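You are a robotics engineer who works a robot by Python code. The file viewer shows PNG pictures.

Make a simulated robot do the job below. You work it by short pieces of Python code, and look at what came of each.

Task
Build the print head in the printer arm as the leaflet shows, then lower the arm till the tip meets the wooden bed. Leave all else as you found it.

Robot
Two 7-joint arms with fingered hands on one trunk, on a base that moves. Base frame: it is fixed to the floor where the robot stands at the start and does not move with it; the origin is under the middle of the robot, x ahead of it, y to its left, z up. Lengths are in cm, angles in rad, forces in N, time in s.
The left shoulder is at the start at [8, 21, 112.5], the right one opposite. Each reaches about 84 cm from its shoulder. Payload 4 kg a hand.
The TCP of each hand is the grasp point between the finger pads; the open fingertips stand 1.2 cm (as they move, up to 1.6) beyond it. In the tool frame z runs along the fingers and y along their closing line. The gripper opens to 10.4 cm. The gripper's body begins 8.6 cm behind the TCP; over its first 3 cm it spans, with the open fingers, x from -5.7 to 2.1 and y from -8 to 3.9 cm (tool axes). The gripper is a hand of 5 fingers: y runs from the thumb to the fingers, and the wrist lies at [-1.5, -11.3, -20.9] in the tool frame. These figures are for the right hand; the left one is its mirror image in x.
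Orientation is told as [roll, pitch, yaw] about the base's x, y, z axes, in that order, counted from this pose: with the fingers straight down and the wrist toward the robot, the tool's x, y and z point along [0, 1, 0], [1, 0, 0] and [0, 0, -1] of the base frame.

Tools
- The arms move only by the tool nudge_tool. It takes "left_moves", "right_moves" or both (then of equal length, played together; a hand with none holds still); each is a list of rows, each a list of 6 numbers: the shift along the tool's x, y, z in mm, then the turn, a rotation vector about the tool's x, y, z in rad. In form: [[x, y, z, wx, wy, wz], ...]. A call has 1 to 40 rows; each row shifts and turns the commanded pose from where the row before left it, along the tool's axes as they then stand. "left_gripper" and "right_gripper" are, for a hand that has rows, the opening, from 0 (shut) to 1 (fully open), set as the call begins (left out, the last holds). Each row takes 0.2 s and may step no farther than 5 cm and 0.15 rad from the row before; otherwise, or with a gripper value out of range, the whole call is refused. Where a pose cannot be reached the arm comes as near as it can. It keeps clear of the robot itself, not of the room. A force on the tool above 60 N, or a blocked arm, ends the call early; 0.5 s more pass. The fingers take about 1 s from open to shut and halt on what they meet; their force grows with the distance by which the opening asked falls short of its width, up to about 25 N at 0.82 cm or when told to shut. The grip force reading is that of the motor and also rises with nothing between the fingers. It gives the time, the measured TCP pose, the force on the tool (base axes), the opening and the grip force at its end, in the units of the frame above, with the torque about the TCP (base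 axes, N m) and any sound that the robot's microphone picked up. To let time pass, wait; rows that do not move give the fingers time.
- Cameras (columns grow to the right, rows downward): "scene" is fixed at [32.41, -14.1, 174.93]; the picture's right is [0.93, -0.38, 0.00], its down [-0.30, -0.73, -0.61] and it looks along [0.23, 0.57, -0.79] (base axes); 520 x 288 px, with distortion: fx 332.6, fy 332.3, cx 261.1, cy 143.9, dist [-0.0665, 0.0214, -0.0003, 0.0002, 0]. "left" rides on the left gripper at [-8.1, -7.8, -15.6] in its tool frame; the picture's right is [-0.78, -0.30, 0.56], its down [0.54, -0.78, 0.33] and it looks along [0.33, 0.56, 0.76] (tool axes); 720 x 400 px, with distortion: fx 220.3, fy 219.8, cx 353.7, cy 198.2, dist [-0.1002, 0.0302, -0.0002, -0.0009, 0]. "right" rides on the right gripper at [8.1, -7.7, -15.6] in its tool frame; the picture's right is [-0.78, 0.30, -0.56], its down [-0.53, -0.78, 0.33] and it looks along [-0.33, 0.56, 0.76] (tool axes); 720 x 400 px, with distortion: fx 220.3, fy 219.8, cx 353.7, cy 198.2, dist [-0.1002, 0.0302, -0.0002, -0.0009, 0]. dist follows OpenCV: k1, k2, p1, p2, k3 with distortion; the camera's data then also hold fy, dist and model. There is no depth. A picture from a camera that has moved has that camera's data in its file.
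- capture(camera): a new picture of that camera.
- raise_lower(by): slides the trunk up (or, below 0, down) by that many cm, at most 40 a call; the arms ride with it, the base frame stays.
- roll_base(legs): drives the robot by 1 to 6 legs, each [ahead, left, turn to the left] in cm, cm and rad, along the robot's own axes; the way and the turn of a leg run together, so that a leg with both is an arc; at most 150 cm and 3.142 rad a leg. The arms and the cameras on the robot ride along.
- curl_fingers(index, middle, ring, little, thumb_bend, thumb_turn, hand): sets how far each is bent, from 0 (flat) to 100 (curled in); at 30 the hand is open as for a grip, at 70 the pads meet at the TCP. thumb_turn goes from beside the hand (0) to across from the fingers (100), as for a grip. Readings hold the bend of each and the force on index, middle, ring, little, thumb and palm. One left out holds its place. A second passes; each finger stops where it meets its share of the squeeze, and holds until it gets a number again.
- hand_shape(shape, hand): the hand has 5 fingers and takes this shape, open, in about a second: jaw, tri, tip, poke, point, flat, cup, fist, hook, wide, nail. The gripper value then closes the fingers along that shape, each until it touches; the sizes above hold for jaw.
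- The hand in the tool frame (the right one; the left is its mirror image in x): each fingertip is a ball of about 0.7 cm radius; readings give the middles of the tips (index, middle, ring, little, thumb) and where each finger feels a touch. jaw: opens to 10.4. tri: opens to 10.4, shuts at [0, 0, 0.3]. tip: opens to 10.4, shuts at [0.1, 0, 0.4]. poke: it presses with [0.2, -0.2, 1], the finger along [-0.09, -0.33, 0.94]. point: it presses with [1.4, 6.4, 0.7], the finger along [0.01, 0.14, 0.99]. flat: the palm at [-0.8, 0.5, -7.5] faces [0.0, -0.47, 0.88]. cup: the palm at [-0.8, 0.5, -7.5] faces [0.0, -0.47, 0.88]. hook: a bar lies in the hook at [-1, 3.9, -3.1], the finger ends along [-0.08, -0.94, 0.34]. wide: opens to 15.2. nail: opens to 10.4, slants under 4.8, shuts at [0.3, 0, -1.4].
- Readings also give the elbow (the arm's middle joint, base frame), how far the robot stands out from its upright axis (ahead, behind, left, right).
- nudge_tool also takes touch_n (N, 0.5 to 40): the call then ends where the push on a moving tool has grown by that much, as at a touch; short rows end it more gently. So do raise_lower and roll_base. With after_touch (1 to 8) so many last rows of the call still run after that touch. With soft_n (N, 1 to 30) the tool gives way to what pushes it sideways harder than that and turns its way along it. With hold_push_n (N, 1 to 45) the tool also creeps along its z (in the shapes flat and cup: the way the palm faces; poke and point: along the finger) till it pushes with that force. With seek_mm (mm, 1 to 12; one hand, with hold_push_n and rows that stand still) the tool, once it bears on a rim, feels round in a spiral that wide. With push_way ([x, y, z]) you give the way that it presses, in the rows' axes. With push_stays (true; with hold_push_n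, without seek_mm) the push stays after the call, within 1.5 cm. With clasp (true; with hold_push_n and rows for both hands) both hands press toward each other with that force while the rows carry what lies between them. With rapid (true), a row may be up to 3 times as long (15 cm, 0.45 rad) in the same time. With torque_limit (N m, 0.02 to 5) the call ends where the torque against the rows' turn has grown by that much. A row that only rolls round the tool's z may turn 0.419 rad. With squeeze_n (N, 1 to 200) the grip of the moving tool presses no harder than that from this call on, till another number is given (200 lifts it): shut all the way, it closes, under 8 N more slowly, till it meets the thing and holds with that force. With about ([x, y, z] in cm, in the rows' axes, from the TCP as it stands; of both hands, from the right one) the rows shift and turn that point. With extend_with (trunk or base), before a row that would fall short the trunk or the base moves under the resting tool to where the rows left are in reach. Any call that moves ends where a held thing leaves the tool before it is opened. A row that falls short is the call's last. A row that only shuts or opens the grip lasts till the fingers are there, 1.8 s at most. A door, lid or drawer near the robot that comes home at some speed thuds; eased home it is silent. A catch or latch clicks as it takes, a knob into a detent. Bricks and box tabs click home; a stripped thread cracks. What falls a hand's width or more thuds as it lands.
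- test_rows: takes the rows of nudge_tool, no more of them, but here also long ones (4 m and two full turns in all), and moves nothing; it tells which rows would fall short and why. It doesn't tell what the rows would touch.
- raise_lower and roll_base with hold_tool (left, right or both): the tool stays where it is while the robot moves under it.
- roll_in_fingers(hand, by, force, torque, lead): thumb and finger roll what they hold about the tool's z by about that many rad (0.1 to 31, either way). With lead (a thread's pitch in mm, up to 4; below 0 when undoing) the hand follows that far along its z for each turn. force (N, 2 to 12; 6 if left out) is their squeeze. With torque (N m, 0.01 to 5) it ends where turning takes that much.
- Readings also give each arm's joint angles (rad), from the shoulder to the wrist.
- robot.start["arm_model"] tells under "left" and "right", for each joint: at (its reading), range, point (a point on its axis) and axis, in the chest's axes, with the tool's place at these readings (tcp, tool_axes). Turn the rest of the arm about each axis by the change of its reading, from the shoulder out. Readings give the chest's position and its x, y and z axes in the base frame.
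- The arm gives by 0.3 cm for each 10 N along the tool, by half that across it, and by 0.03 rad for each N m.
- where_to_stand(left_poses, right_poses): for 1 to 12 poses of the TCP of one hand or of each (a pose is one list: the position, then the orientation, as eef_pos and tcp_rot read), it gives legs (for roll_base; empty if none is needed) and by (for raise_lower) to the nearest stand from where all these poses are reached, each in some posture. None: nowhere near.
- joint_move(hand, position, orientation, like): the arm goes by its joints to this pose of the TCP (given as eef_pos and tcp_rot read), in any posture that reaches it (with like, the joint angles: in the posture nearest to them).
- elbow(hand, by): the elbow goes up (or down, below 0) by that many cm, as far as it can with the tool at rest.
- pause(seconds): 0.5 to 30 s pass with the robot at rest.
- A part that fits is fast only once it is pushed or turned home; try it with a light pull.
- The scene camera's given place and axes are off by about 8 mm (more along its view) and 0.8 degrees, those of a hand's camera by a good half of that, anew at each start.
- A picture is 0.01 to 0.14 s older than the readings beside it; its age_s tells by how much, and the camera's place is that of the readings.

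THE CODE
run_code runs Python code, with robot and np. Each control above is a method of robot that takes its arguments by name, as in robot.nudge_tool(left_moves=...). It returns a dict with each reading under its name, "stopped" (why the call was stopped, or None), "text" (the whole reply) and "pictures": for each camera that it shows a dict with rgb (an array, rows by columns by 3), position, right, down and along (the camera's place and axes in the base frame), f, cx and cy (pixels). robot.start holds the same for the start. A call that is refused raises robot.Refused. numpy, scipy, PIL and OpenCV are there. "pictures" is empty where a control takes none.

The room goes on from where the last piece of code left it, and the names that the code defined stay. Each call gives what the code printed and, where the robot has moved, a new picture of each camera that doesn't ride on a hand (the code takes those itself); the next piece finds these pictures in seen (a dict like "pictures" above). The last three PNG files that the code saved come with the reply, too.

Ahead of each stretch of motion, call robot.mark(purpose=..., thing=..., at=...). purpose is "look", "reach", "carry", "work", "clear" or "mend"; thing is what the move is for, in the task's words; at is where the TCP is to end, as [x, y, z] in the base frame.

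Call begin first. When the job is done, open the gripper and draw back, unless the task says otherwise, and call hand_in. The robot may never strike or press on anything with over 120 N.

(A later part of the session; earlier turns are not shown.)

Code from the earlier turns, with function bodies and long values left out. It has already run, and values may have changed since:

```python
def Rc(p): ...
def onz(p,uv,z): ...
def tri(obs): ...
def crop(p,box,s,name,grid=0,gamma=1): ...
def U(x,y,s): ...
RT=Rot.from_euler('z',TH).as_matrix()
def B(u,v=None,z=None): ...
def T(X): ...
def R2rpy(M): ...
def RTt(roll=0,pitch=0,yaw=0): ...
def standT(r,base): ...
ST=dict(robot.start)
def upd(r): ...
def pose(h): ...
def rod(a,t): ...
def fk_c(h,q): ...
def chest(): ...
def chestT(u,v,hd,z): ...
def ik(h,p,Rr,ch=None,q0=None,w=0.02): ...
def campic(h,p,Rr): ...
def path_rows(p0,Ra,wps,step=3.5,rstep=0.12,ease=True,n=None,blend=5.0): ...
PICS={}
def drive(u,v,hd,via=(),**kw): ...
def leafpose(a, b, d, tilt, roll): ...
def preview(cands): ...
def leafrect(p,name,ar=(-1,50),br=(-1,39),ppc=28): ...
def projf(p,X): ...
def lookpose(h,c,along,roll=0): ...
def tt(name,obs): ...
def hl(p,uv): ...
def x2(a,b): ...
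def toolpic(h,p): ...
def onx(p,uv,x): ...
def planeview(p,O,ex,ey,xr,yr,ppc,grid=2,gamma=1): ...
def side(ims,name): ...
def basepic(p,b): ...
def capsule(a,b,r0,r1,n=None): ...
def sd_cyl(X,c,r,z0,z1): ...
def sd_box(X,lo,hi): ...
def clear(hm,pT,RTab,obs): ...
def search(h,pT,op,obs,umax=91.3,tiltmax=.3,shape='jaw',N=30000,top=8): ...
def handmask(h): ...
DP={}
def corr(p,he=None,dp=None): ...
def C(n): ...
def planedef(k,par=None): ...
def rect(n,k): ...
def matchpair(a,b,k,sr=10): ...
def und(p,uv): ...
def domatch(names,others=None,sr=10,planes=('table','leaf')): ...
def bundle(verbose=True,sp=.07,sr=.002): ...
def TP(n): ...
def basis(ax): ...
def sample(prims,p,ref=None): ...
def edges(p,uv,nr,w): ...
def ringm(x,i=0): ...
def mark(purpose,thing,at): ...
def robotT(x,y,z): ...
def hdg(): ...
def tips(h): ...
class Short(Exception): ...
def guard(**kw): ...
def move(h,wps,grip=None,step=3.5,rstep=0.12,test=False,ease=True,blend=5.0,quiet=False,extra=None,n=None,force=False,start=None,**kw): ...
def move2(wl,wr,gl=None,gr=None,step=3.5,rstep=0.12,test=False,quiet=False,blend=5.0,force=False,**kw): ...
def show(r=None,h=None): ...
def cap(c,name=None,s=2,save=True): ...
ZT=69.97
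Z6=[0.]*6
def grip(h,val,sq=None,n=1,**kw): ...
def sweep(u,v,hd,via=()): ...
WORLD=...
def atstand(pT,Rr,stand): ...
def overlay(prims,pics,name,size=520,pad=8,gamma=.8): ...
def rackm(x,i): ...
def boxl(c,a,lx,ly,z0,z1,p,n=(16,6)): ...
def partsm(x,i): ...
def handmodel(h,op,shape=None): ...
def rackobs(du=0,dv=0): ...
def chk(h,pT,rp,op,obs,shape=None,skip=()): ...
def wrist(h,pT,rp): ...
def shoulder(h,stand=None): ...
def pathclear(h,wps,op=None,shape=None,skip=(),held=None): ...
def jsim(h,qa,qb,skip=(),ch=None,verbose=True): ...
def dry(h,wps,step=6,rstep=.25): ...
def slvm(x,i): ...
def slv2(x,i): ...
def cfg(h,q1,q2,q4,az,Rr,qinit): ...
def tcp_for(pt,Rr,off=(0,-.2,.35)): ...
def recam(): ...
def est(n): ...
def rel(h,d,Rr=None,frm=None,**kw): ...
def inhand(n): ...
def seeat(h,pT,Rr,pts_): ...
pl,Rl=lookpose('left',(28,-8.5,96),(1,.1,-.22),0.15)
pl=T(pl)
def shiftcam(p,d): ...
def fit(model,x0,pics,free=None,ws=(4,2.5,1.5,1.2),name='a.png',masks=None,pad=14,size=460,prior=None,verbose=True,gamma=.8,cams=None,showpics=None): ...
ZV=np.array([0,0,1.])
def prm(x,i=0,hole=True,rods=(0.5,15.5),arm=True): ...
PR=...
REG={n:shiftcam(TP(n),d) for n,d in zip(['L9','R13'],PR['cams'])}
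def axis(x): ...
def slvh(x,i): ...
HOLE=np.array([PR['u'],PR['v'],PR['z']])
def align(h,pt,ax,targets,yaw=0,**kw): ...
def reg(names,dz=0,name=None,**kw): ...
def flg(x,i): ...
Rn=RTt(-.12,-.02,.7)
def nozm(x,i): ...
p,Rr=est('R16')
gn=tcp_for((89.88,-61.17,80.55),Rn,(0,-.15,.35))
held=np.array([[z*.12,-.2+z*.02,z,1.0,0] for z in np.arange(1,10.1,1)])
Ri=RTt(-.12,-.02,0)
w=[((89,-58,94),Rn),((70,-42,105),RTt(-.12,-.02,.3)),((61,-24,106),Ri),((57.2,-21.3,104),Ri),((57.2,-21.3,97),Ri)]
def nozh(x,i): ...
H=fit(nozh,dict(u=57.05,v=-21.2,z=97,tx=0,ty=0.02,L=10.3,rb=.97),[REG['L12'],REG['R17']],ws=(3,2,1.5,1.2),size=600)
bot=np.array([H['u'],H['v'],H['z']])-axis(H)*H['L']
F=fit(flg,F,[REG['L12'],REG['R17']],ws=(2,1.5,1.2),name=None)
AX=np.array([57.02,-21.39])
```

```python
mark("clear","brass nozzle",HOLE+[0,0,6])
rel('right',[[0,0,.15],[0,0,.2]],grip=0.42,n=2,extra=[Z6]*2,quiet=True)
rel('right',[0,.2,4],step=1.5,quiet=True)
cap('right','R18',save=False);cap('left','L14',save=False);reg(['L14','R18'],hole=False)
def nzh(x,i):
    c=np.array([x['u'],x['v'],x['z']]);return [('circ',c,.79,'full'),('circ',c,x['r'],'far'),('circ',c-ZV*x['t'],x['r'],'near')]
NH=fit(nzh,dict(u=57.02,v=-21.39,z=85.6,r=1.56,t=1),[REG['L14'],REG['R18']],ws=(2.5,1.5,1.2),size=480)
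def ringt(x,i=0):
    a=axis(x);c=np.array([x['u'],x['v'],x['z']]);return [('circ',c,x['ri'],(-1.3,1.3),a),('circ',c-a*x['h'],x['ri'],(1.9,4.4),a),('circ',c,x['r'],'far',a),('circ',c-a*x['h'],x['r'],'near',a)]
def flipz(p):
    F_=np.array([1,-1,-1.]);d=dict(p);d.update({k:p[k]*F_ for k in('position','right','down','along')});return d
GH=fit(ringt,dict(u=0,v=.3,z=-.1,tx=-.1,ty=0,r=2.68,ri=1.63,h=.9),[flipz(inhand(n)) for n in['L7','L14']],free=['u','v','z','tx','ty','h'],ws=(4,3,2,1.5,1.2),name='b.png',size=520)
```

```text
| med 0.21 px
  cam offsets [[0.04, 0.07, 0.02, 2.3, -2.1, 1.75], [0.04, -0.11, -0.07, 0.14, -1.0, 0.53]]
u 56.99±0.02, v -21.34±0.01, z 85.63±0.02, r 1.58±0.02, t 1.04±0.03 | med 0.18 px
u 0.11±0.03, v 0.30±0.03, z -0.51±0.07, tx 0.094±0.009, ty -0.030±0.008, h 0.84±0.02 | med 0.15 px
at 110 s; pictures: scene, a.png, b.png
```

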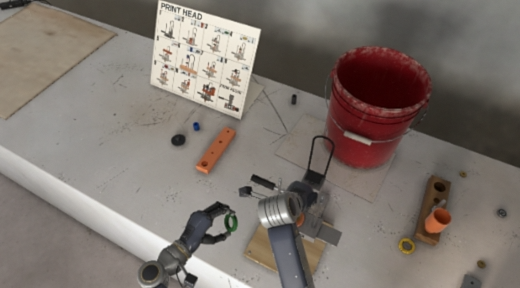

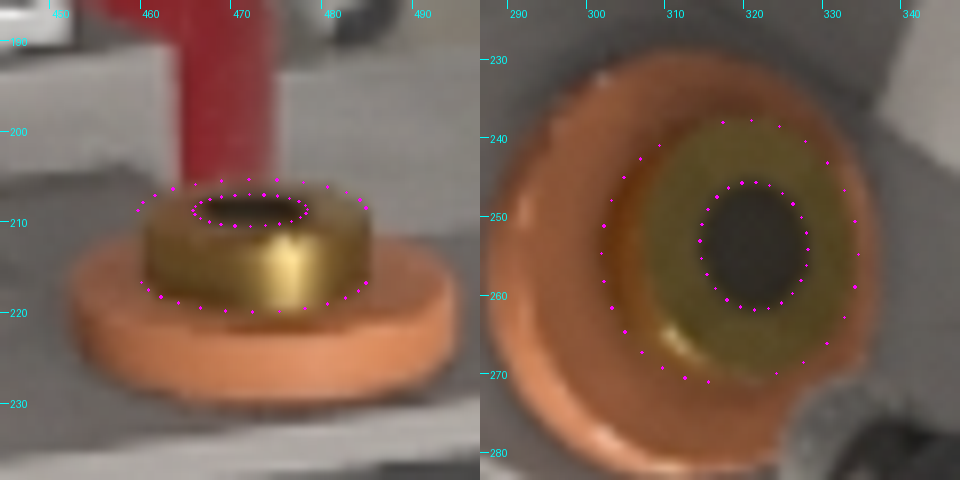

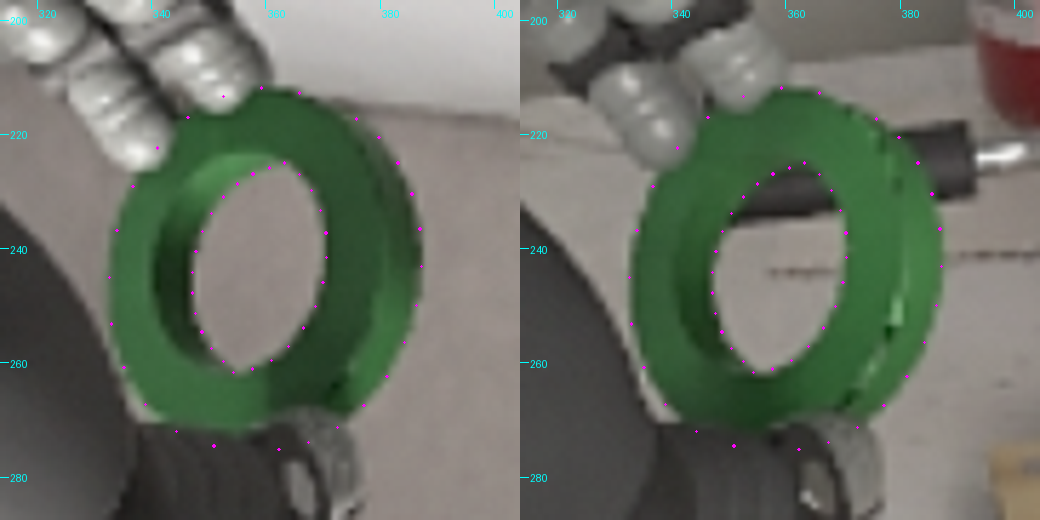

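```python
WORLD['stack2']=('c',(57.0,-21.37),1.55,84,85.65)
for c_,hd_,pt_,ro_ in [((64,-55,99),1.15,-.3,-.15),((62,-54,100),1.1,-.35,0),((64,-55,101),1.2,-.4,.2)]:
    pr_,Rv=lookpose('right',c_,(np.cos(hd_),np.sin(hd_),pt_),ro_);pr_=T(pr_);print(pr_,R2rpy(RT.T@Rv),seeat('right',pr_,Rv,[HOLE,HOLE+[0,0,8],HOLE+[0,-5.8,18],HOLE+[0,5.8,18]]),ik('right',B(pr_),Rv,q0=[1,.6,.3,1.8,-1,-1.5,0]),chk('right',pr_,Rv,5,WORLD))
```

```text
[ 71.46 -39.59  90.14] [ 0.67 -0.67  0.92] (array([ 64., -55.,  99.]), [[212.0, 223.0], [209.0, 169.0], [194.0, 84.0], [216.0, 95.0]]) (array([ 0.48,  0.76,  1.05,  1.27,  0.84, -1.88, -0.97]), np.float64(5.44024128604973e-05), array([ 45.07, -49.86,  90.2 ]), array([ 71.7 , -62.89,  95.23])) {}
[ 69.55 -39.12  90.34] [ 0.83 -0.58  0.74] (array([ 62., -54., 100.]), [[221.0, 243.0], [209.0, 191.0], [182.0, 108.0], [200.0, 113.0]]) (array([ 0.43,  0.6 ,  0.96,  1.43,  0.99, -1.75, -0.72]), np.float64(6.058639605306849e-05), array([ 41.38, -51.44,  87.3 ]), array([ 68.26, -62.47,  95.03])) {}
[ 69.21 -39.57  90.69] [ 1.   -0.46  0.68] (array([ 64., -55., 101.]), [[243.0, 256.0], [222.0, 210.0], [179.0, 142.0], [201.0, 139.0]]) (array([ 0.39,  0.73,  1.15,  1.37,  0.83, -1.9 , -0.63]), np.float64(5.345711717555761e-05), array([ 43.42, -48.82,  89.69]), array([ 69.43, -63.09,  94.61])) {}
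at 110 s; pictures: none, as the robot has not moved
```

```python
pr_,Rv=lookpose('right',(57,-54,101),(np.cos(.85),np.sin(.85),-.4),0);pr_=T(pr_);print(pr_,R2rpy(RT.T@Rv),seeat('right',pr_,Rv,[HOLE,HOLE+[0,0,8],HOLE+[0,-5.8,18],HOLE+[0,5.8,18]]),ik('right',B(pr_),Rv,q0=[1,.6,.3,1.8,-1,-1.5,0]))
Rg=RTt(.094,-.03,0)
def tcp_top(h,pt,Rr,off): return np.array(pt,float)-T(Rr@np.array(off))
pg=tcp_top('left',(57.0,-21.37,85.63+.85+1.3),Rg,(.11,-.3,.51));print(pg)
wr=[((57.1,-21.2,104),Ri),((60,-32,106),RTt(.1,-.15,.1)),((65,-42,99),RTt(.6,-.45,.4)),(pr_,Rv)]
pL=T(pose('left')[0])
wl=[(pL+[-1,2,0],RTt(-.3,-.4,.25)),((43,-12,90),RTt(.05,-.05,.1)),((46.5,-21,90),Rg),((50,-21.9,90),Rg),(pg+[0,-.3,1],Rg),(pg,Rg)]
a=pathclear('right',wr);b=pathclear('left',wl)
def mutual(wl,wr,step=3.5,rstep=.12):
    W={'left':[(B(w[0]),w[1]) for w in wl],'right':[(B(w[0]),w[1]) for w in wr]};n=max(len(path_rows(*pose(h),W[h],step,rstep)[0]) for h in W);ps={h:path_rows(*pose(h),W[h],step,rstep,n=n)[1] for h in W};hm={h:handmodel(h,ST[h+'_opening']) for h in W};out=[]
    for i in range(n):
        X={h:ps[h][i][0]+hm[h][:,:3]@ps[h][i][1].T for h in W};out.append((np.linalg.norm(X['left'][:,None]-X['right'][None],axis=2)-hm['left'][:,3,None]-hm['right'][None,:,3]).min())
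    print('hands apart min %.1f at row %d of %d'%(min(out),np.argmin(out),n));return min(out)
m=mutual(wl,wr)
assert min(a,b)>.5 and m>3
mark("carry","green ring",pg-[0,0,2.3])
move2(wl,wr)
cap('left','L15');cap('right','R19')
```

```text
[ 67.7  -41.78  90.62] [ 0.81 -0.54  0.5 ] (array([ 57., -54., 101.]), [[200.0, 248.0], [183.0, 195.0], [159.0, 108.0], [159.0, 111.0]]) (array([ 0.71,  0.24,  0.46,  1.74,  1.19, -1.37, -0.46]), np.float64(7.551868610814707e-05), array([ 34.13, -59.38,  83.17]), array([ 60.83, -63.92,  96.24]))
[ 57.28 -21.53  88.29]
clearance (cm, at share of path): {'rodL': (2.3, 0.06), 'rodR': (0.9, 0.02)}
clearance (cm, at share of path): {'rodL': (0.7, 0.94), 'rodR': (2.2, 0.96), 'stack2': (1.8, 1.0)}
hands apart min 11.5 at row 0 of 18
left [ 57.5  -21.67  88.34] rpy [0.092, -0.03, -0.001] F [ 0.4 -0.   0. ] open 4.34 ff [6.5, 5.9, 0.1, 0.1, 11.7, 0.1] q [-0.56, 1.23, -0.48, 0.62, 0.52, -1.1, -0.25] elb [ 17. -27. 101.]
right [ 67.84 -41.67  90.71] rpy [0.81, -0.539, 0.493] F [0.9 0.1 0.3] open 4.43 ff [0.0, 0.1, 0.0, 0.1, 0.1, 0.0] q [0.1, 1.0, 1.74, 1.74, 0.4, -1.96, -1.01] elb [ 42. -40.  96.]
 t 114.6 base [  6.65 -58.58] 1.049 chest z 112.6
   left_touch : [[-0.85, 2.32, 0.38], [0.78, 2.31, 0.55], None, None, [-0.03, -2.93, 0.33]]
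at 115 s; pictures: scene, L15.png, R19.png
```

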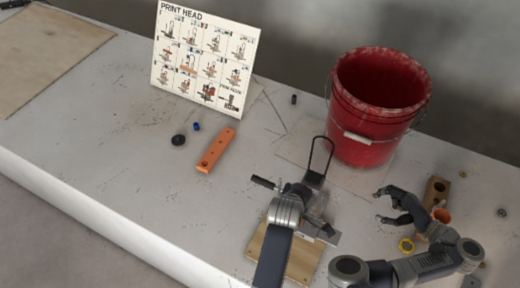

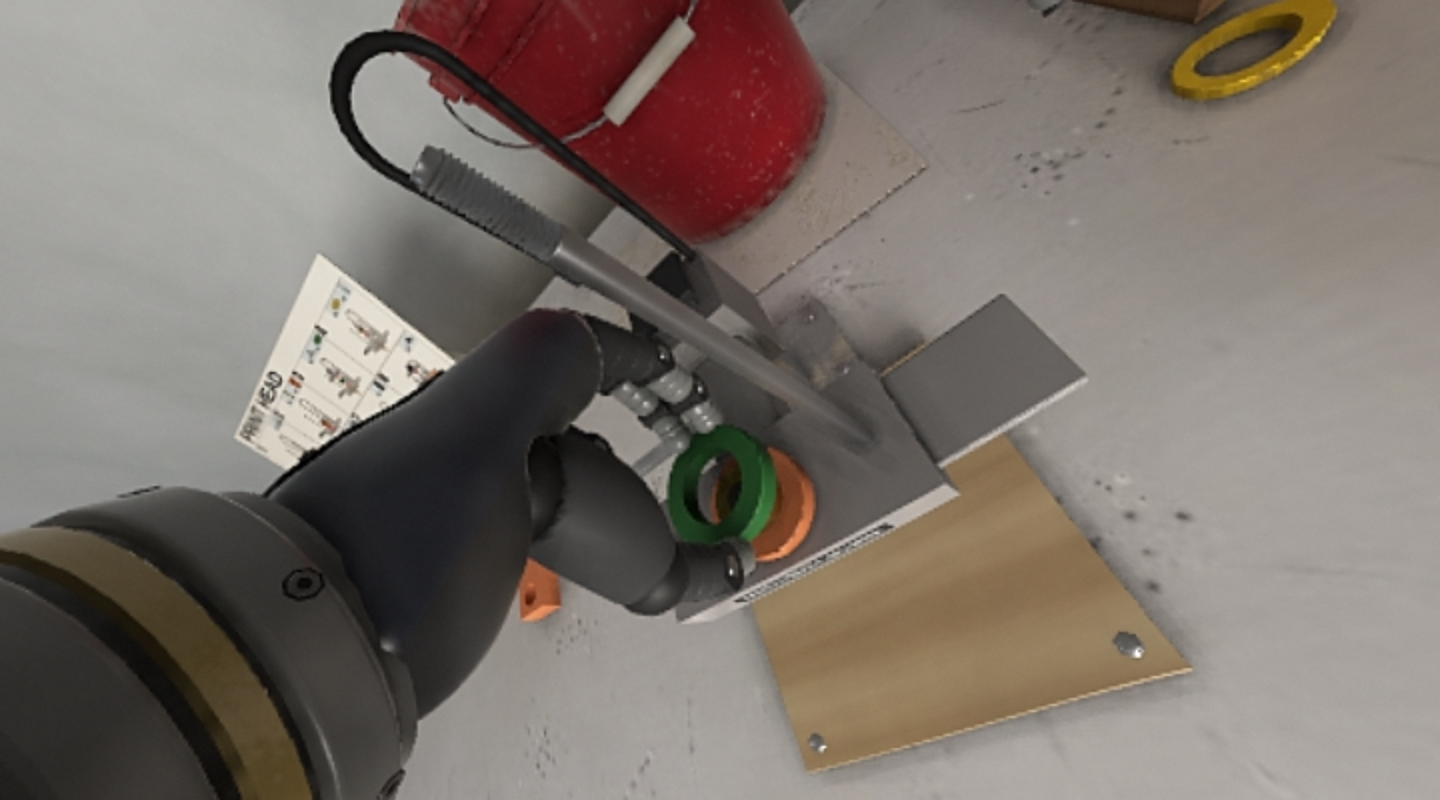

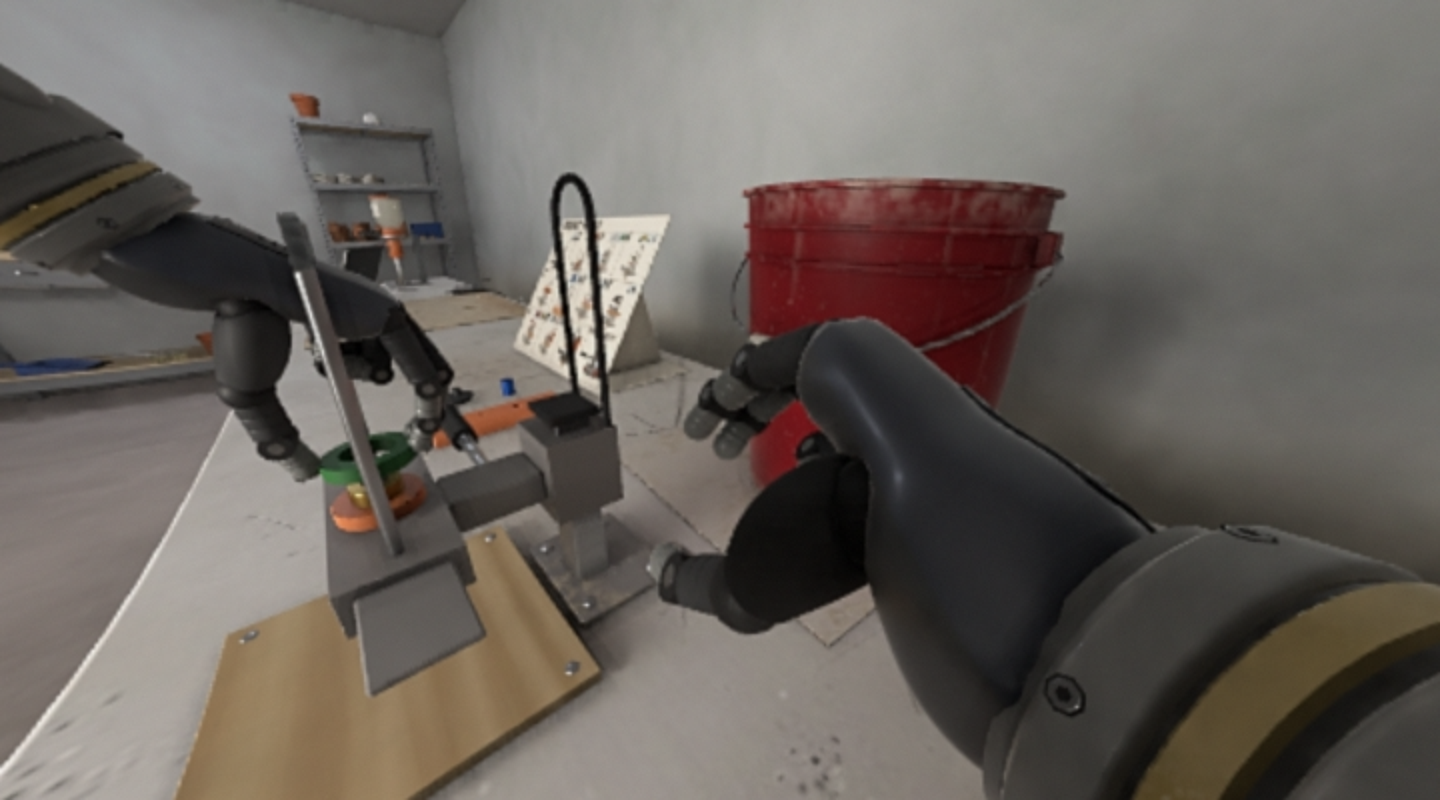

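```python
def prm2(x,**kw): return prm(x,hole=False,**kw)
x=fit(lambda x,i:prm(x,hole=False,rods=None)+[('side',(57.1,-27.25,84.5),(57.1,-27.25,99),.39),('circ',(57,-21.37,83.67),2.7,'near')],PR,['L15','R19'],free=[],ws=(3,1.5,1.2),masks='hand',cams=(.07,.002),name='b.png',size=640)
for n,d in zip(['L15','R19'],x['cams']): REG[n]=shiftcam(TP(n),d)
G=fit(ringt,dict(u=57.1,v=-21.4,z=87.8,tx=0,ty=0,r=2.68,ri=1.63,h=.84),[REG['L15'],REG['R19']],free=['u','v','z','tx','ty'],ws=(3,2,1.5,1.2),size=520)
```

```text
| med 0.25 px
  cam offsets [[0.12, 0.13, 0.03, 3.03, -0.55, -0.16], [0.03, 0.02, -0.05, -1.45, -2.27, -0.41]]
u 57.16±0.01, v -21.51±0.02, z 87.93±0.02, tx -0.001±0.007, ty 0.031±0.006 | med 0.24 px
at 115 s; pictures: b.png, a.png
```

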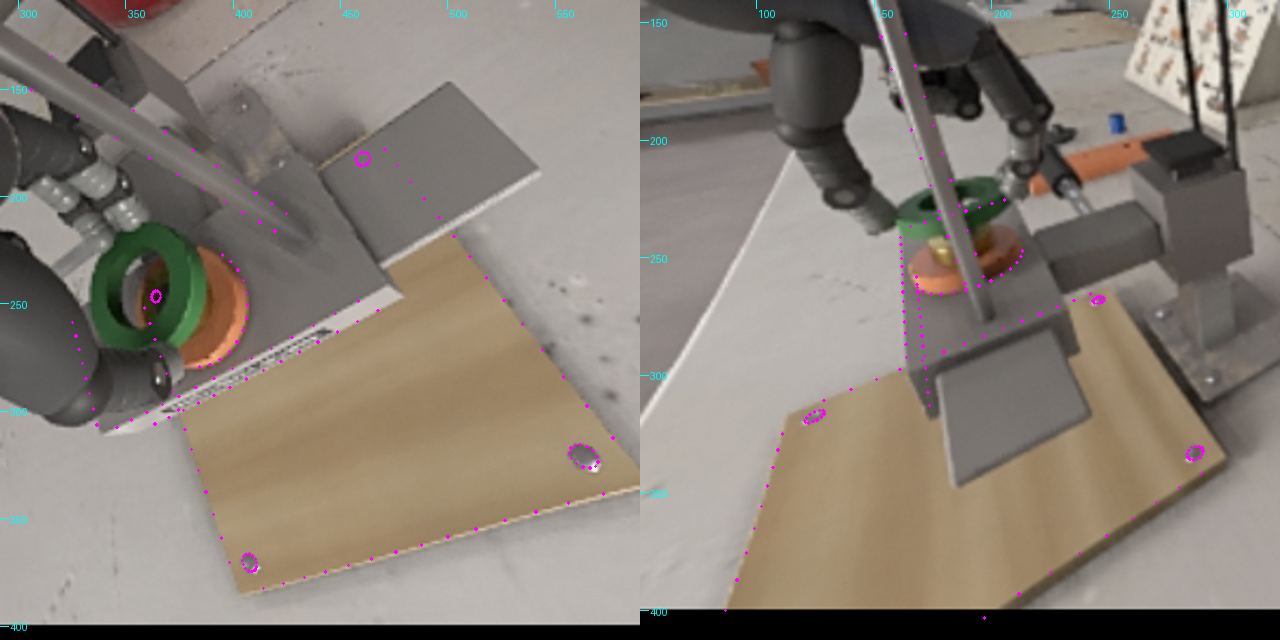

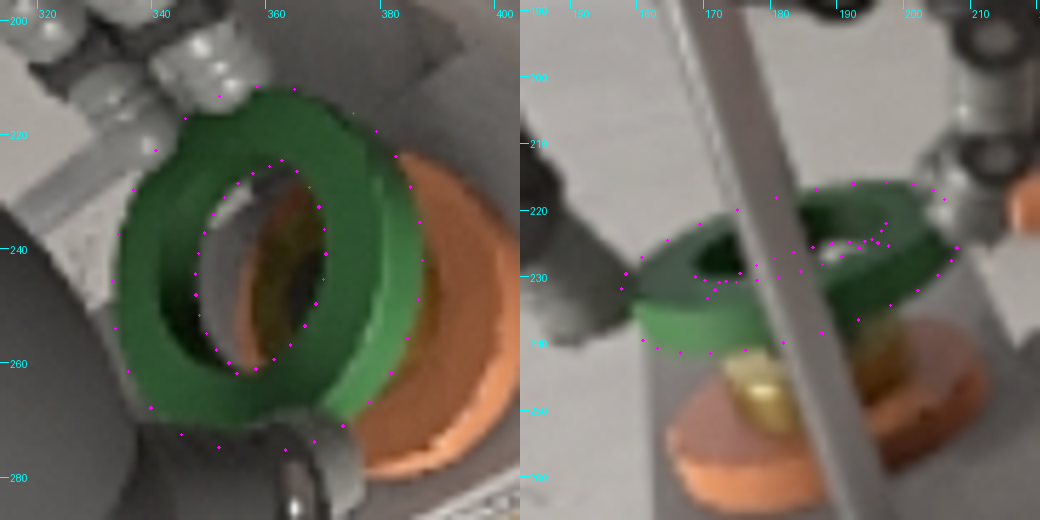

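```python
c=np.array([G['u'],G['v'],G['z']]);z0=ST['left_eef_pos'][2]
align('left',c,(0,.015,1),(57.0,-21.36,87.0),step=.6,quiet=True)
r=rel('left',[0,0,-1.9],step=.25,ease=False,touch_n=4);print('went down',z0-ST['left_eef_pos'][2])
cap('left','L16',save=False);cap('right','R20',save=False)
side([crop(PICS['L16'],(310,190,420,300),5,'/tmp/x.jpg',gamma=.8),crop(PICS['R20'],(140,200,230,290),6.1,'/tmp/x.jpg',gamma=.8)],'a.png')
```

```text
STOPPED: stopped in row 8 (left hand): the force on the tool changed by as much as was asked; the commanded pose now lies on the row's line, as far along as the tool got
left [ 57.32 -21.36  86.01] rpy [0.105, -0.033, 0.001] F [ 0.2 -0.8  1.7] open 4.42 ff [6.6, 6.3, 0.0, 0.0, 12.0, 0.1] q [-0.56, 1.19, -0.48, 0.62, 0.51, -1.06, -0.26] elb [ 16. -27. 100.]
 t 117.6 base [  6.65 -58.58] 1.049 chest z 112.6
   left_touch : [[-0.78, 2.31, 0.41], [0.84, 2.33, 0.42], None, None, [-0.11, -2.86, 0.3]]
   stopped in row 8 (left hand) : the force on the tool changed by as much as was asked; the commanded pose now lies on the row's line, as far along as the tool got
went down 2.3299999999999983
at 118 s; pictures: scene, a.png
```

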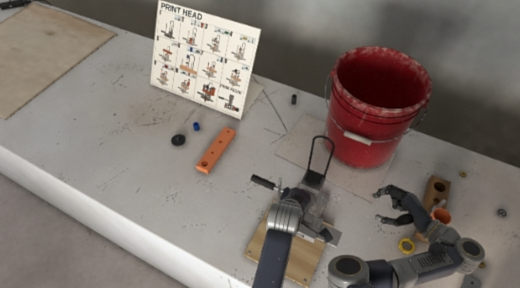

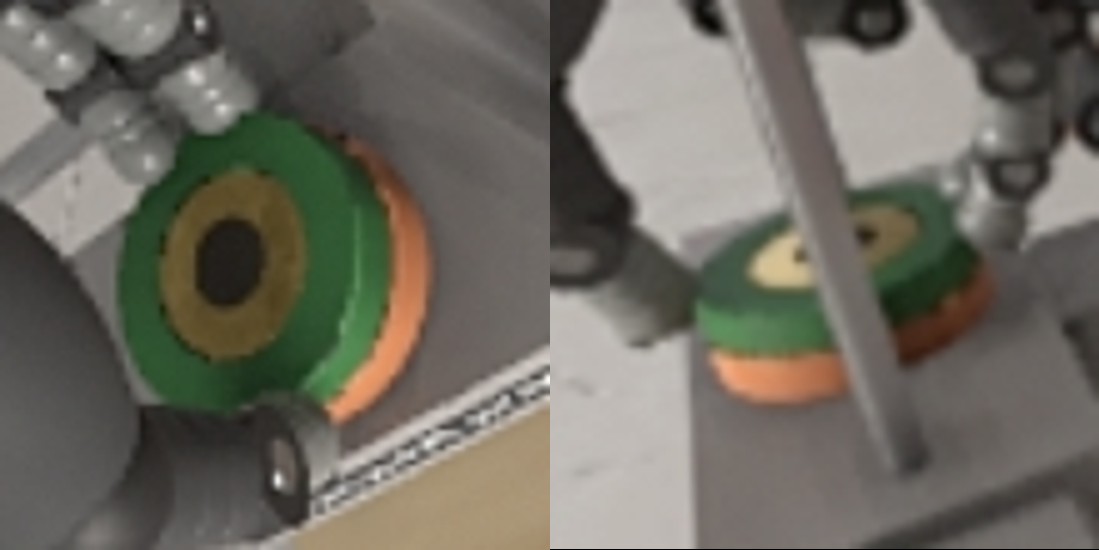

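```python
mark("clear","green ring",pl)
rel('left',[[0,0,.1],[0,0,.15]],grip=0.66,n=2,extra=[Z6]*2,quiet=True)
WORLD['stack']=('c',(57.0,-21.37),2.7,83,85.63);WORLD.pop('stack2')
R4,R5,R8=TP('R4'),TP('R5'),TP('R8')
print([onz(R4,U(*q,2),70.5).round(2) for q in[(414,713),(581,651),(386,675),(377,775),(598,617)]],tri([(R4,U(547,703,2)),(R8,U(241,617,2))]))
def plm(x,i,pos=None):
    a=x['a'];f=np.array([np.cos(a),np.sin(a),0]);c=np.array([x['u'],x['v'],ZT+x['t']])
    pr=boxl(c,a,x['lx'],x['ly'],ZT,ZT+x['t'],ppos[i],(12,6))+[('circ',c+s*x['d']*f,x['rh'],'full') for s in(-1,1)]
    return pr+[('side',c+ZV*.3,c+ZV*(x['h']-.3),x['r']),('circ',c+ZV*x['h2'],x['r2'],'full'),('circ',c,x['r'],'near')]
pn=['R4','R5','R8'];ppos=[TP(n)['position'] for n in pn]
PLT=fit(plm,dict(u=62.3,v=-76.1,a=0,lx=7.5,ly=2.7,t=.5,d=5.8,rh=.45,r=2,h=4.5,h2=5.2,r2=1.55),pn,ws=(4,3,2,1.5,1.2),size=520,pad=6)
```

```text
[array([ 56.35, -75.79,  70.5 ]), array([ 68.02, -77.38,  70.5 ]), array([ 55.19, -72.98,  70.5 ]), array([ 54.38, -78.01,  70.5 ]), array([ 69.98, -75.45,  70.5 ])] (array([ 61.85, -76.38,  75.85]), array([0.08, 0.08]))
u 62.19±0.01, v -76.33±0.01, a -0.087±0.002, lx 7.57±0.02, ly 2.48±0.01, t 0.34±0.04, d 5.90±0.02, rh 0.23±0.01, r 1.90±0.01, h 4.51±2.40, h2 4.89±0.04, r2 1.77±0.01 | med 0.33 px
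at 119 s; pictures: scene, a.png
```

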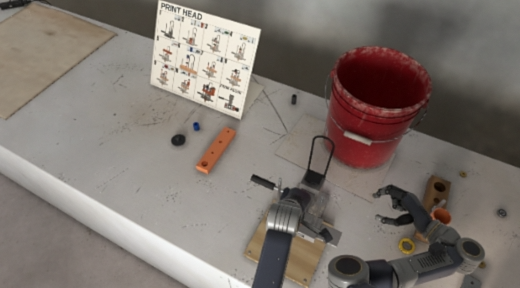

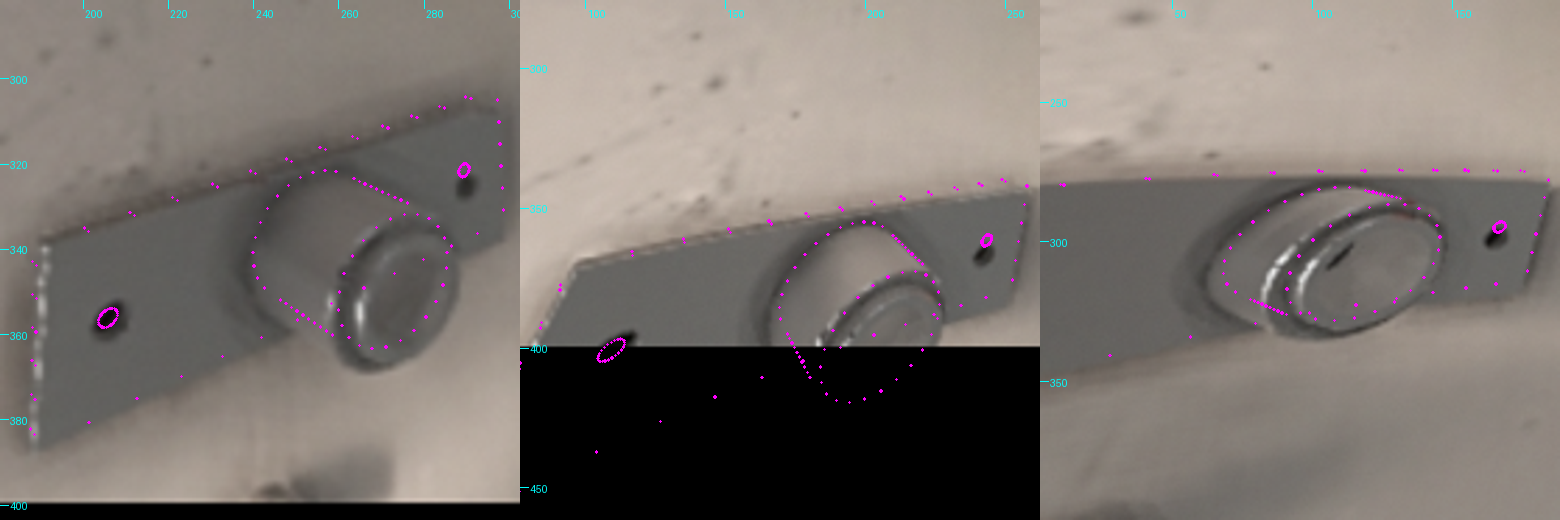

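```python
PLT=fit(plm,dict(u=62.17,v=-76.55,a=-.136,lx=7.5,ly=2.55,t=.5,d=5.82,rh=.45,r=2,h=4.5,h2=5.3,r2=1.5),pn,free=['u','v','a','lx','ly','t','d','rh','r','h2','r2'],ws=(2.5,2,1.5,1.2),size=520,pad=6)
qn=ST['right_joint angles']
for yw in [1.57-.136,-1.57-.136]:
    for q0 in [[1.2,.6,0,1.6,0,-1.4,0],[.5,.8,1,1.6,-1,-1.4,2],[1.6,.8,-.6,1.6,1,-1.4,-1.5]]:
        print(round(yw,2),ik('right',B(62.2,-76.5,74),RTt(-.11,0,yw),q0=q0),chk('right',(62.2,-76.5,74),(-.11,0,yw),5.5,WORLD,skip=['barrel']))
```

```text
u 62.08±0.01, v -76.51±0.01, a -0.130±0.001, lx 7.43±0.01, ly 2.49±0.01, t 0.80±0.03, d 5.79±0.01, rh 0.42±0.01, r 2.10±0.01, h2 5.30±0.02, r2 1.67±0.01 | med 0.20 px
1.43 (array([ 1.86,  0.46, -0.17,  1.39,  0.76, -2.  , -1.86]), np.float64(0.2422815149407036), array([ 36.98, -70.75,  84.78]), array([ 59.84, -87.48,  94.87])) {'table': 2.8}
1.43 (array([ 1.3 ,  1.71,  2.49,  1.54, -1.57, -1.31,  2.99]), np.float64(3.2791313220542047), array([ 58.11, -68.37, 118.29]), array([ 55.81, -86.7 ,  94.55])) {'table': 2.8}
1.43 (array([ 1.86,  0.46, -0.17,  1.39,  0.76, -2.  , -1.86]), np.float64(0.24228151073545454), array([ 36.98, -70.75,  84.78]), array([ 59.84, -87.48,  94.87])) {'table': 2.8}
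-1.71 (array([ 1.1 ,  0.33,  0.05,  1.57, -0.71, -1.93,  1.32]), np.float64(4.1728732776503665e-05), array([ 36.91, -62.39,  83.46]), array([ 64.54, -65.36,  94.96])) {'table': 2.8}
-1.71 (array([ 0.43,  0.48,  0.97,  1.57, -1.06, -1.7 ,  1.13]), np.float64(2.285571498013041e-05), array([ 38.72, -53.27,  85.4 ]), array([ 64.54, -65.36,  94.96])) {'table': 2.8}
-1.71 (array([ 1.6 ,  1.7 , -2.56,  1.84,  1.18, -1.29, -2.99]), np.float64(7.367381148919518), array([ 53.94, -78.42, 118.  ]), array([ 56.37, -61.53,  93.24])) {'table': 2.8}
at 119 s; pictures: a.png
```

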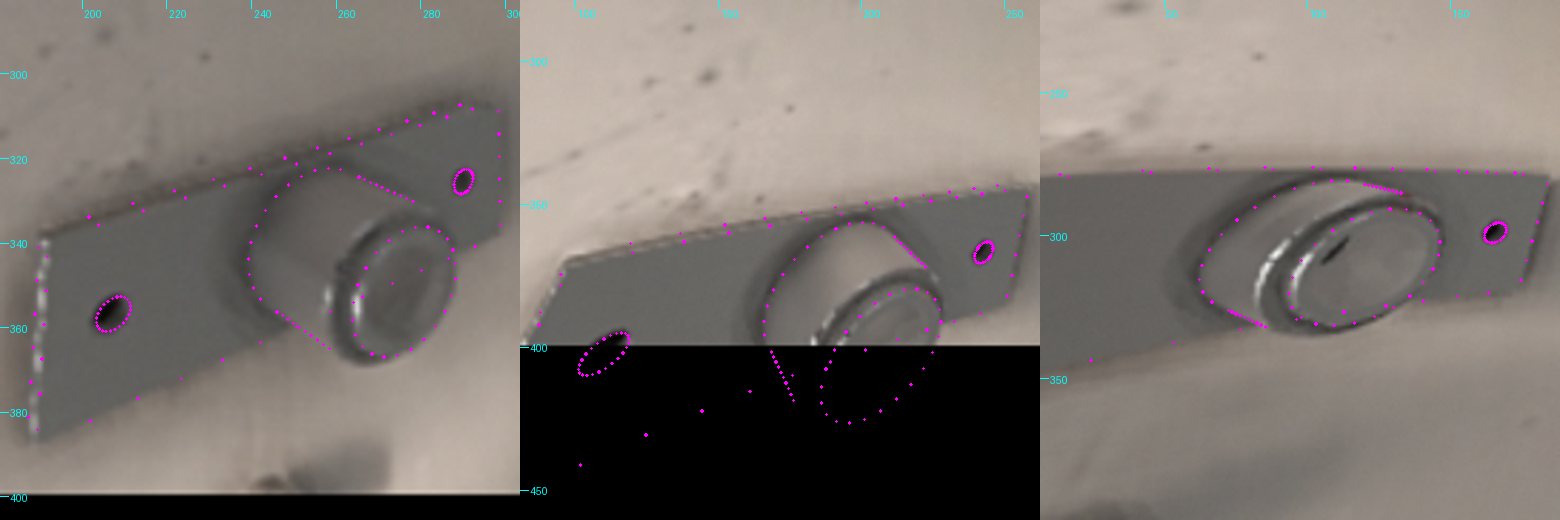

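```python
WORLD['barrel']=('c',(62.08,-76.51),2.1,70,76.1)
yb=PLT['a']-np.pi/2;Rb_=RTt(-.11,-.02,yb);gb=tcp_for((62.08,-76.51,73.7),Rb_,(0,-.2,.35))
pL=T(pose('left')[0])
wl=[(pL+[0,-.4,3.5],None),((47,-21.8,90.5),None),((43,-13,90),RTt(-.1,-.2,.15)),(pl,Rl)]
wr=[((68,-52,92),RTt(.35,-.35,-.1)),((65,-68,88),RTt(0,-.15,-1.0)),(gb+[0,0,7],Rb_),(gb+[0,0,4],Rb_)]
a=pathclear('right',wr,op=5.6);b=pathclear('left',wl);m=mutual(wl,wr)
print(dry('right',wr+[(gb,Rb_),(gb+[0,0,6],Rb_),((62,-62,92),RTt(-.11,-.02,-.9)),((58,-40,104),RTt(-.11,-.02,-.3)),((57.2,-21.4,108),RTt(-.11,-.02,0)),((57.2,-21.4,89),RTt(-.11,-.02,0))]))
assert min(a,b)>.3 and m>3
mark("reach","barrel plate",gb)
move2(wl,wr,gr=.54)
cap('right','R21');cap('left','L17',save=False)
```

```text
clearance (cm, at share of path): {'barrel': (1.3, 1.0)}
clearance (cm, at share of path): {'rodL': (0.6, 0.12), 'rodR': (2.2, 0.09), 'arm': (2.4, 0.02), 'beam': (2.4, 0.02), 'stack': (1.0, 0.02)}
hands apart min 17.4 at row 4 of 25
(27, 'right hand would fall short: row 23, 24, 26, 27 (row 23: the arm would meet the other arm; short by 6.0 cm and 0.105 rad; the last pose is in reach with the trunk moved by -10.0 cm; with extend_with the robot looks for a place from which the rows are in reach)')
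left [45.55 -6.27 88.65] rpy [-0.701, -0.738, 0.335] F [ 1.   0.6 -0.7] open 6.81 ff [0.0, 0.0, 0.0, 0.0, 0.0, 0.1] q [-0.12, 0.89, 0.07, 0.63, 1.49, -1.17, -1.12] elb [  6. -24.  92.]
right [ 61.99 -76.66  78.1 ] rpy [-0.111, -0.019, -1.7] F [-1.   0.5  0.1] open 5.46 ff [0.0, 0.0, 0.0, 0.1, 0.1, 0.0] q [0.26, 1.24, 1.77, 1.65, -1.82, -1.05, 0.95] elb [ 48. -40. 103.]
 t 124.8 base [  6.65 -58.58] 1.049 chest z 112.36
at 125 s; pictures: scene, R21.png
```

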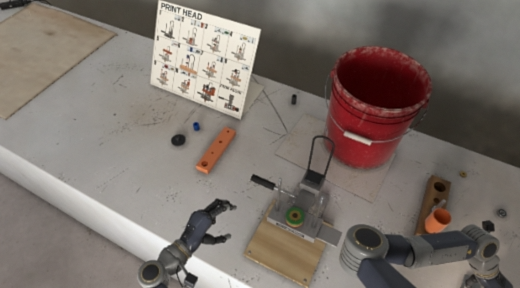

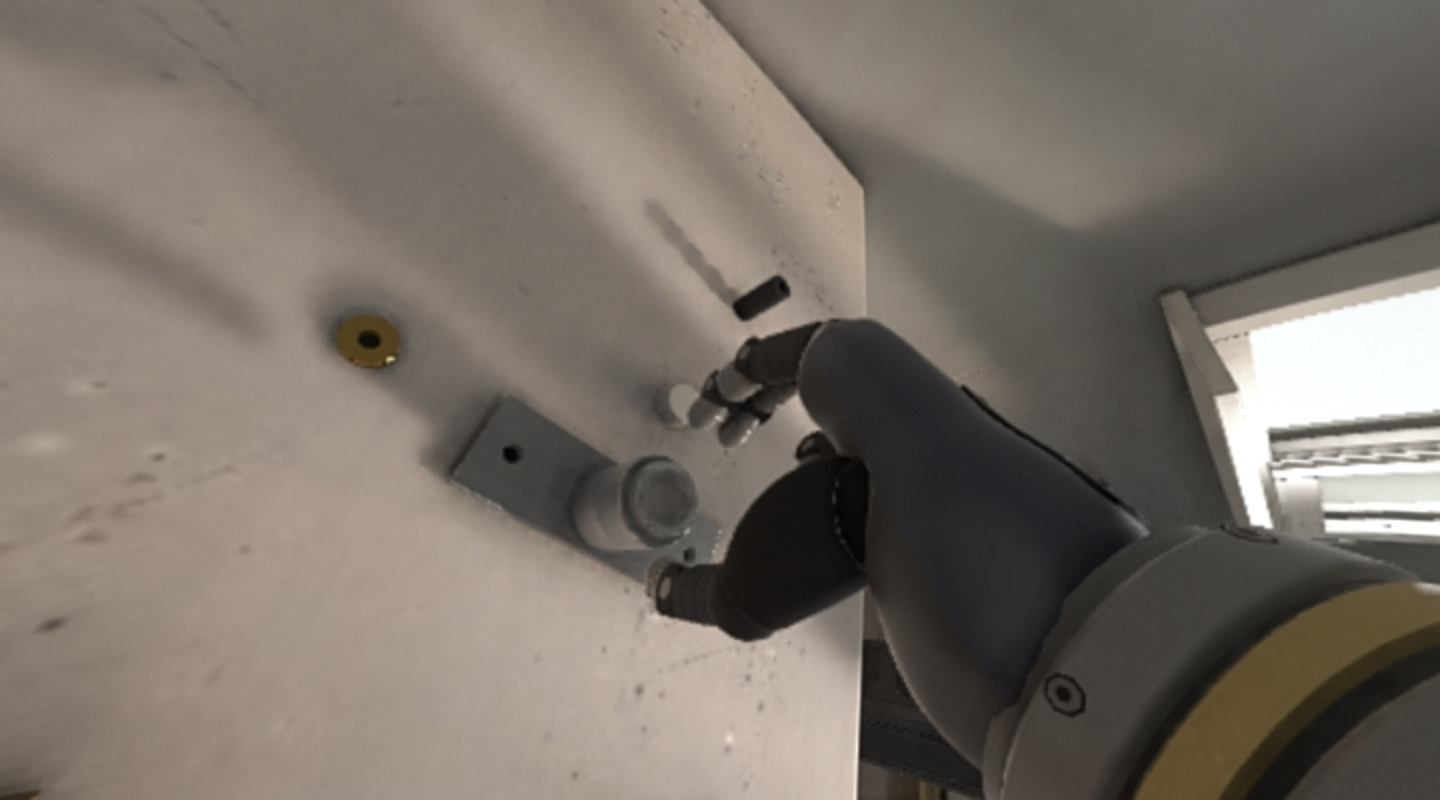

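```python
domatch(['R21']);bundle(verbose=False);print(DP.get('R21'))
pn=['R21','R4'];ppos=[TP(n)['position'] for n in pn]
P2=fit(plm,PLT,pn,free=['u','v','a'],ws=(2.5,2,1.5,1.2),name=None,masks='hand')
p,Rr=est('R21');gb=tcp_for((P2['u'],P2['v'],73.7),Rb_,(0,-.2,.35));print(gb-p)
rel('right',gb-p,step=1.2,touch_n=4,quiet=True)
grip('right',0.0,sq=16,n=3)
mark("carry","barrel plate",(57.2,-21.4,89))
rel('right',[0,0,3],step=1.2)
cap('right','R22',save=False);crop(PICS['R22'],(230,170,430,350),4,'a.png',gamma=.7,grid=20)
```

```text
[ 0.01 -0.03  0.01 -0.   -0.   -0.  ]
u 62.11±0.01, v -76.44±0.01, a -0.127±0.001 | med 0.25 px
[ 0.18 -0.05 -4.03]
right [ 62.17 -76.71  73.89] rpy [-0.111, -0.017, -1.7] F [-0.1  1.   1. ] open 3.37 ff [5.0, 4.8, 0.0, 0.0, 10.1, 0.0] q [0.27, 1.16, 1.83, 1.57, -1.78, -1.0, 1.03] elb [ 47. -41. 101.]
 t 129.1 base [  6.65 -58.58] 1.049 chest z 112.6
   left_mean force : [0.08, -0.02, 0.03]
   right_mean force : [-0.14, 0.27, 0.31]
   right_touch : [[0.65, 1.62, 0.39], [-0.7, 1.61, 0.24], None, None, [-0.07, -2.32, 0.26]]
   tips [[0.81, 1.95, 0.4], [-0.86, 2.07, 0.38], [-2.49, -0.69, -6.34], [-3.67, -0.75, -6.95], [0.05, -2.92, 0.31]]
right [ 62.27 -76.87  77.08] rpy [-0.111, -0.017, -1.7] F [ 0.3 -0.1 -2.5] open 3.35 ff [6.3, 6.8, 0.1, 0.0, 13.1, 0.0] q [0.27, 1.22, 1.78, 1.62, -1.81, -1.04, 0.97] elb [ 48. -41. 103.]
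 t 130.4 base [  6.65 -58.58] 1.049 chest z 112.6
   right_touch : [[0.65, 1.58, 0.42], [-0.77, 1.6, 0.26], None, None, [-0.1, -2.41, 0.32]]
at 130 s; pictures: scene, a.png
```

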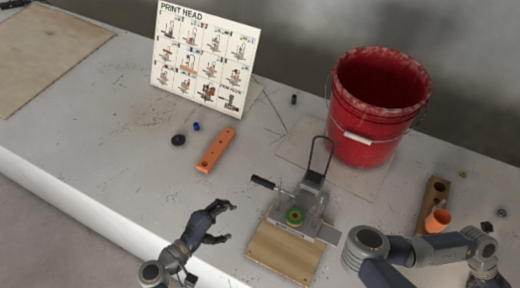

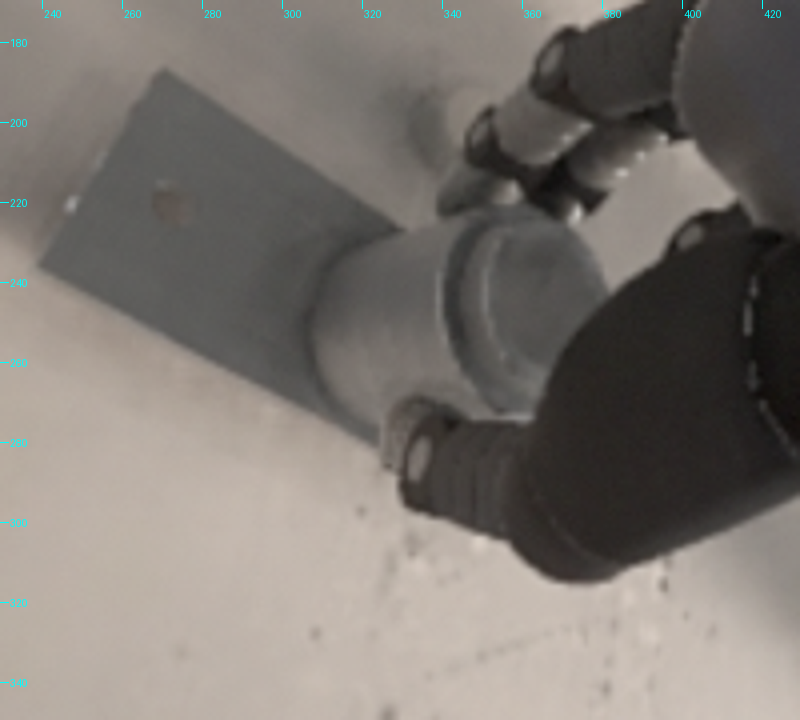

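```python
WORLD.pop('barrel')
Ri=RTt(-.11,-.02,0)
held=np.array([[x+.11*3.7,y-.35,3.7-.11*x,.6,0] for x in np.linspace(-7,7,11) for y in(-2,0,2)])
w=[((62,-73,86),RTt(-.11,-.02,-1.5)),((60,-56,101),RTt(-.11,-.02,-.8)),((58,-40,108.5),RTt(-.11,-.02,-.2)),((57.4,-24,108.5),Ri),((57.4,-21.35,107.0),Ri)]
assert pathclear('right',w,held=held)>.4
move('right',w)
cap('right','R23',save=False);cap('left','L18',save=False);reg(['L18','R23'],hole=False)
side([crop(PICS['L18'],(390,20,570,150),4.4,'/tmp/x.jpg',gamma=.8,grid=20),crop(PICS['R23'],(210,160,410,330),3.4,'/tmp/x.jpg',gamma=.8,grid=20)],'a.png')
```

```text
clearance (cm, at share of path): {'rodR': (0.8, 1.0), 'rodL': (0.8, 1.0)}
right [ 57.3  -21.13 106.56] rpy [-0.115, -0.02, -0.001] F [-0.4 -0.6 -3.5] open 3.34 ff [6.5, 6.8, 0.0, 0.0, 12.7, 0.0] q [-0.74, 1.72, 1.21, 1.21, -2.01, -1.42, 0.46] elb [ 21. -33. 116.]
 t 135.9 base [  6.65 -58.58] 1.049 chest z 112.37
   right_touch : [[0.69, 1.67, 0.37], [-0.74, 1.66, 0.35], None, None, [-0.12, -2.27, 0.31]]
 | med 0.21 px
  cam offsets [[0.07, 0.06, 0.07, 3.21, -2.51, 1.34], [-0.01, -0.05, -0.02, -0.98, -0.24, -0.07]]
at 136 s; pictures: scene, a.png
```

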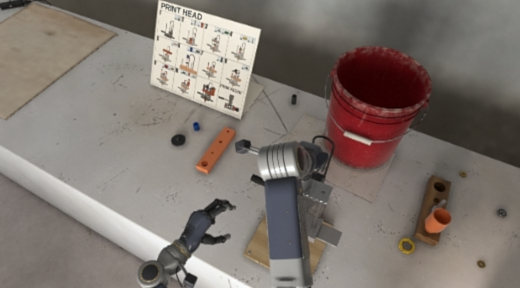

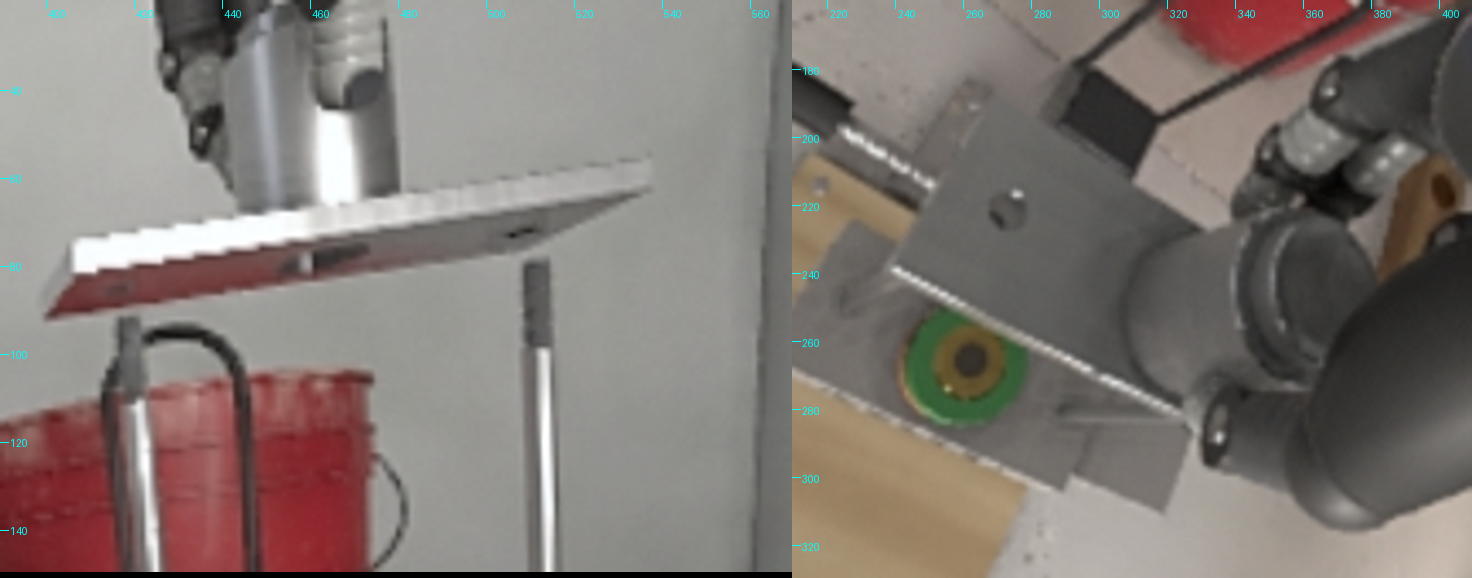

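```python
def rodm(x,i):
    pr=[]
    for k in RODS[i]:
        c=np.array([x['u'+k],x['v'+k],0]);pr+=[('side',c+ZV*95,c+ZV*99.3,x['r']),('side',c+ZV*99.7,c+ZV*101.4,x['rt']),('circ',c+ZV*x['z'],x['rt']*.8,'far' if TP(rn_[i])['position'][2]>102 else 'near')]
    return pr
rn_=['L18','L15','R13','R17','R19'];RODS=['LR','R','L','L','R']
RD=fit(rodm,dict(uL=57.08,vL=-15.63,uR=57.1,vR=-27.25,r=.39,rt=.37,z=101.85),[REG[n] for n in rn_],ws=(2,1.5,1.2),size=310,name='b.png')
def frame(x):
    z=axis(x);e=np.array([-np.sin(x['a']),np.cos(x['a']),0]);e-=z*(e@z);e/=np.linalg.norm(e);return np.cross(e,z),e,z
def plh(x,i):
    f,e,z=frame(x);c=np.array([x['u'],x['v'],x['z']]);A=lambda a,b,k:c+a*x['ly']*f+b*x['lx']*e+k*x['t']*z
    if i==0: return [('line',A(-1,-1,0),A(-1,1,0)),('line',A(-1,-1,1),A(-1,1,1)),('line',A(1,-1,0),A(1,1,0)),('line',A(-1,-1,0),A(1,-1,0),6),('line',A(-1,-1,0),A(-1,-1,1),4),('line',A(1,1,0),A(1,1,1),4),('line',A(-1,1,1),A(1,1,1),6),('circ',c-5.8*e,.43,'full',z),('side',c+z*1.5,c+z*3,x['r'])]
    return [('line',A(-1,.1,1),A(-1,1,1)),('line',A(1,.25,1),A(1,1,1)),('line',A(-1,1,1),A(1,1,1)),('circ',c+5.8*e+x['t']*z,.43,'full',z),('circ',c+x['t']*z,x['r'],'near',z)]
H=fit(plh,dict(u=56.9,v=-21.15,z=102.65,a=0,tx=0,ty=0,lx=7.45,ly=2.5,t=.7,r=2.08),[REG['L18'],REG['R23']],ws=(3,2,1.5,1.2),size=700,prior=dict(lx=.05,ly=.05,t=.2,r=.05))
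```

```text
uL 57.11±0.01, vL -15.67±0.01, uR 57.13±0.01, vR -27.21±0.01, r 0.41±0.00, rt 0.41±0.00, z 101.82±0.01 | med 0.29 px
u 57.13±0.02, v -21.23±0.01, z 102.54±0.01, a 0.018±0.004, tx -0.019±0.004, ty 0.005±0.002, lx 7.42±0.02, ly 2.55±0.01, t 0.73±0.02, r 2.10±0.01 | med 0.20 px
at 136 s; pictures: b.png, a.png
```

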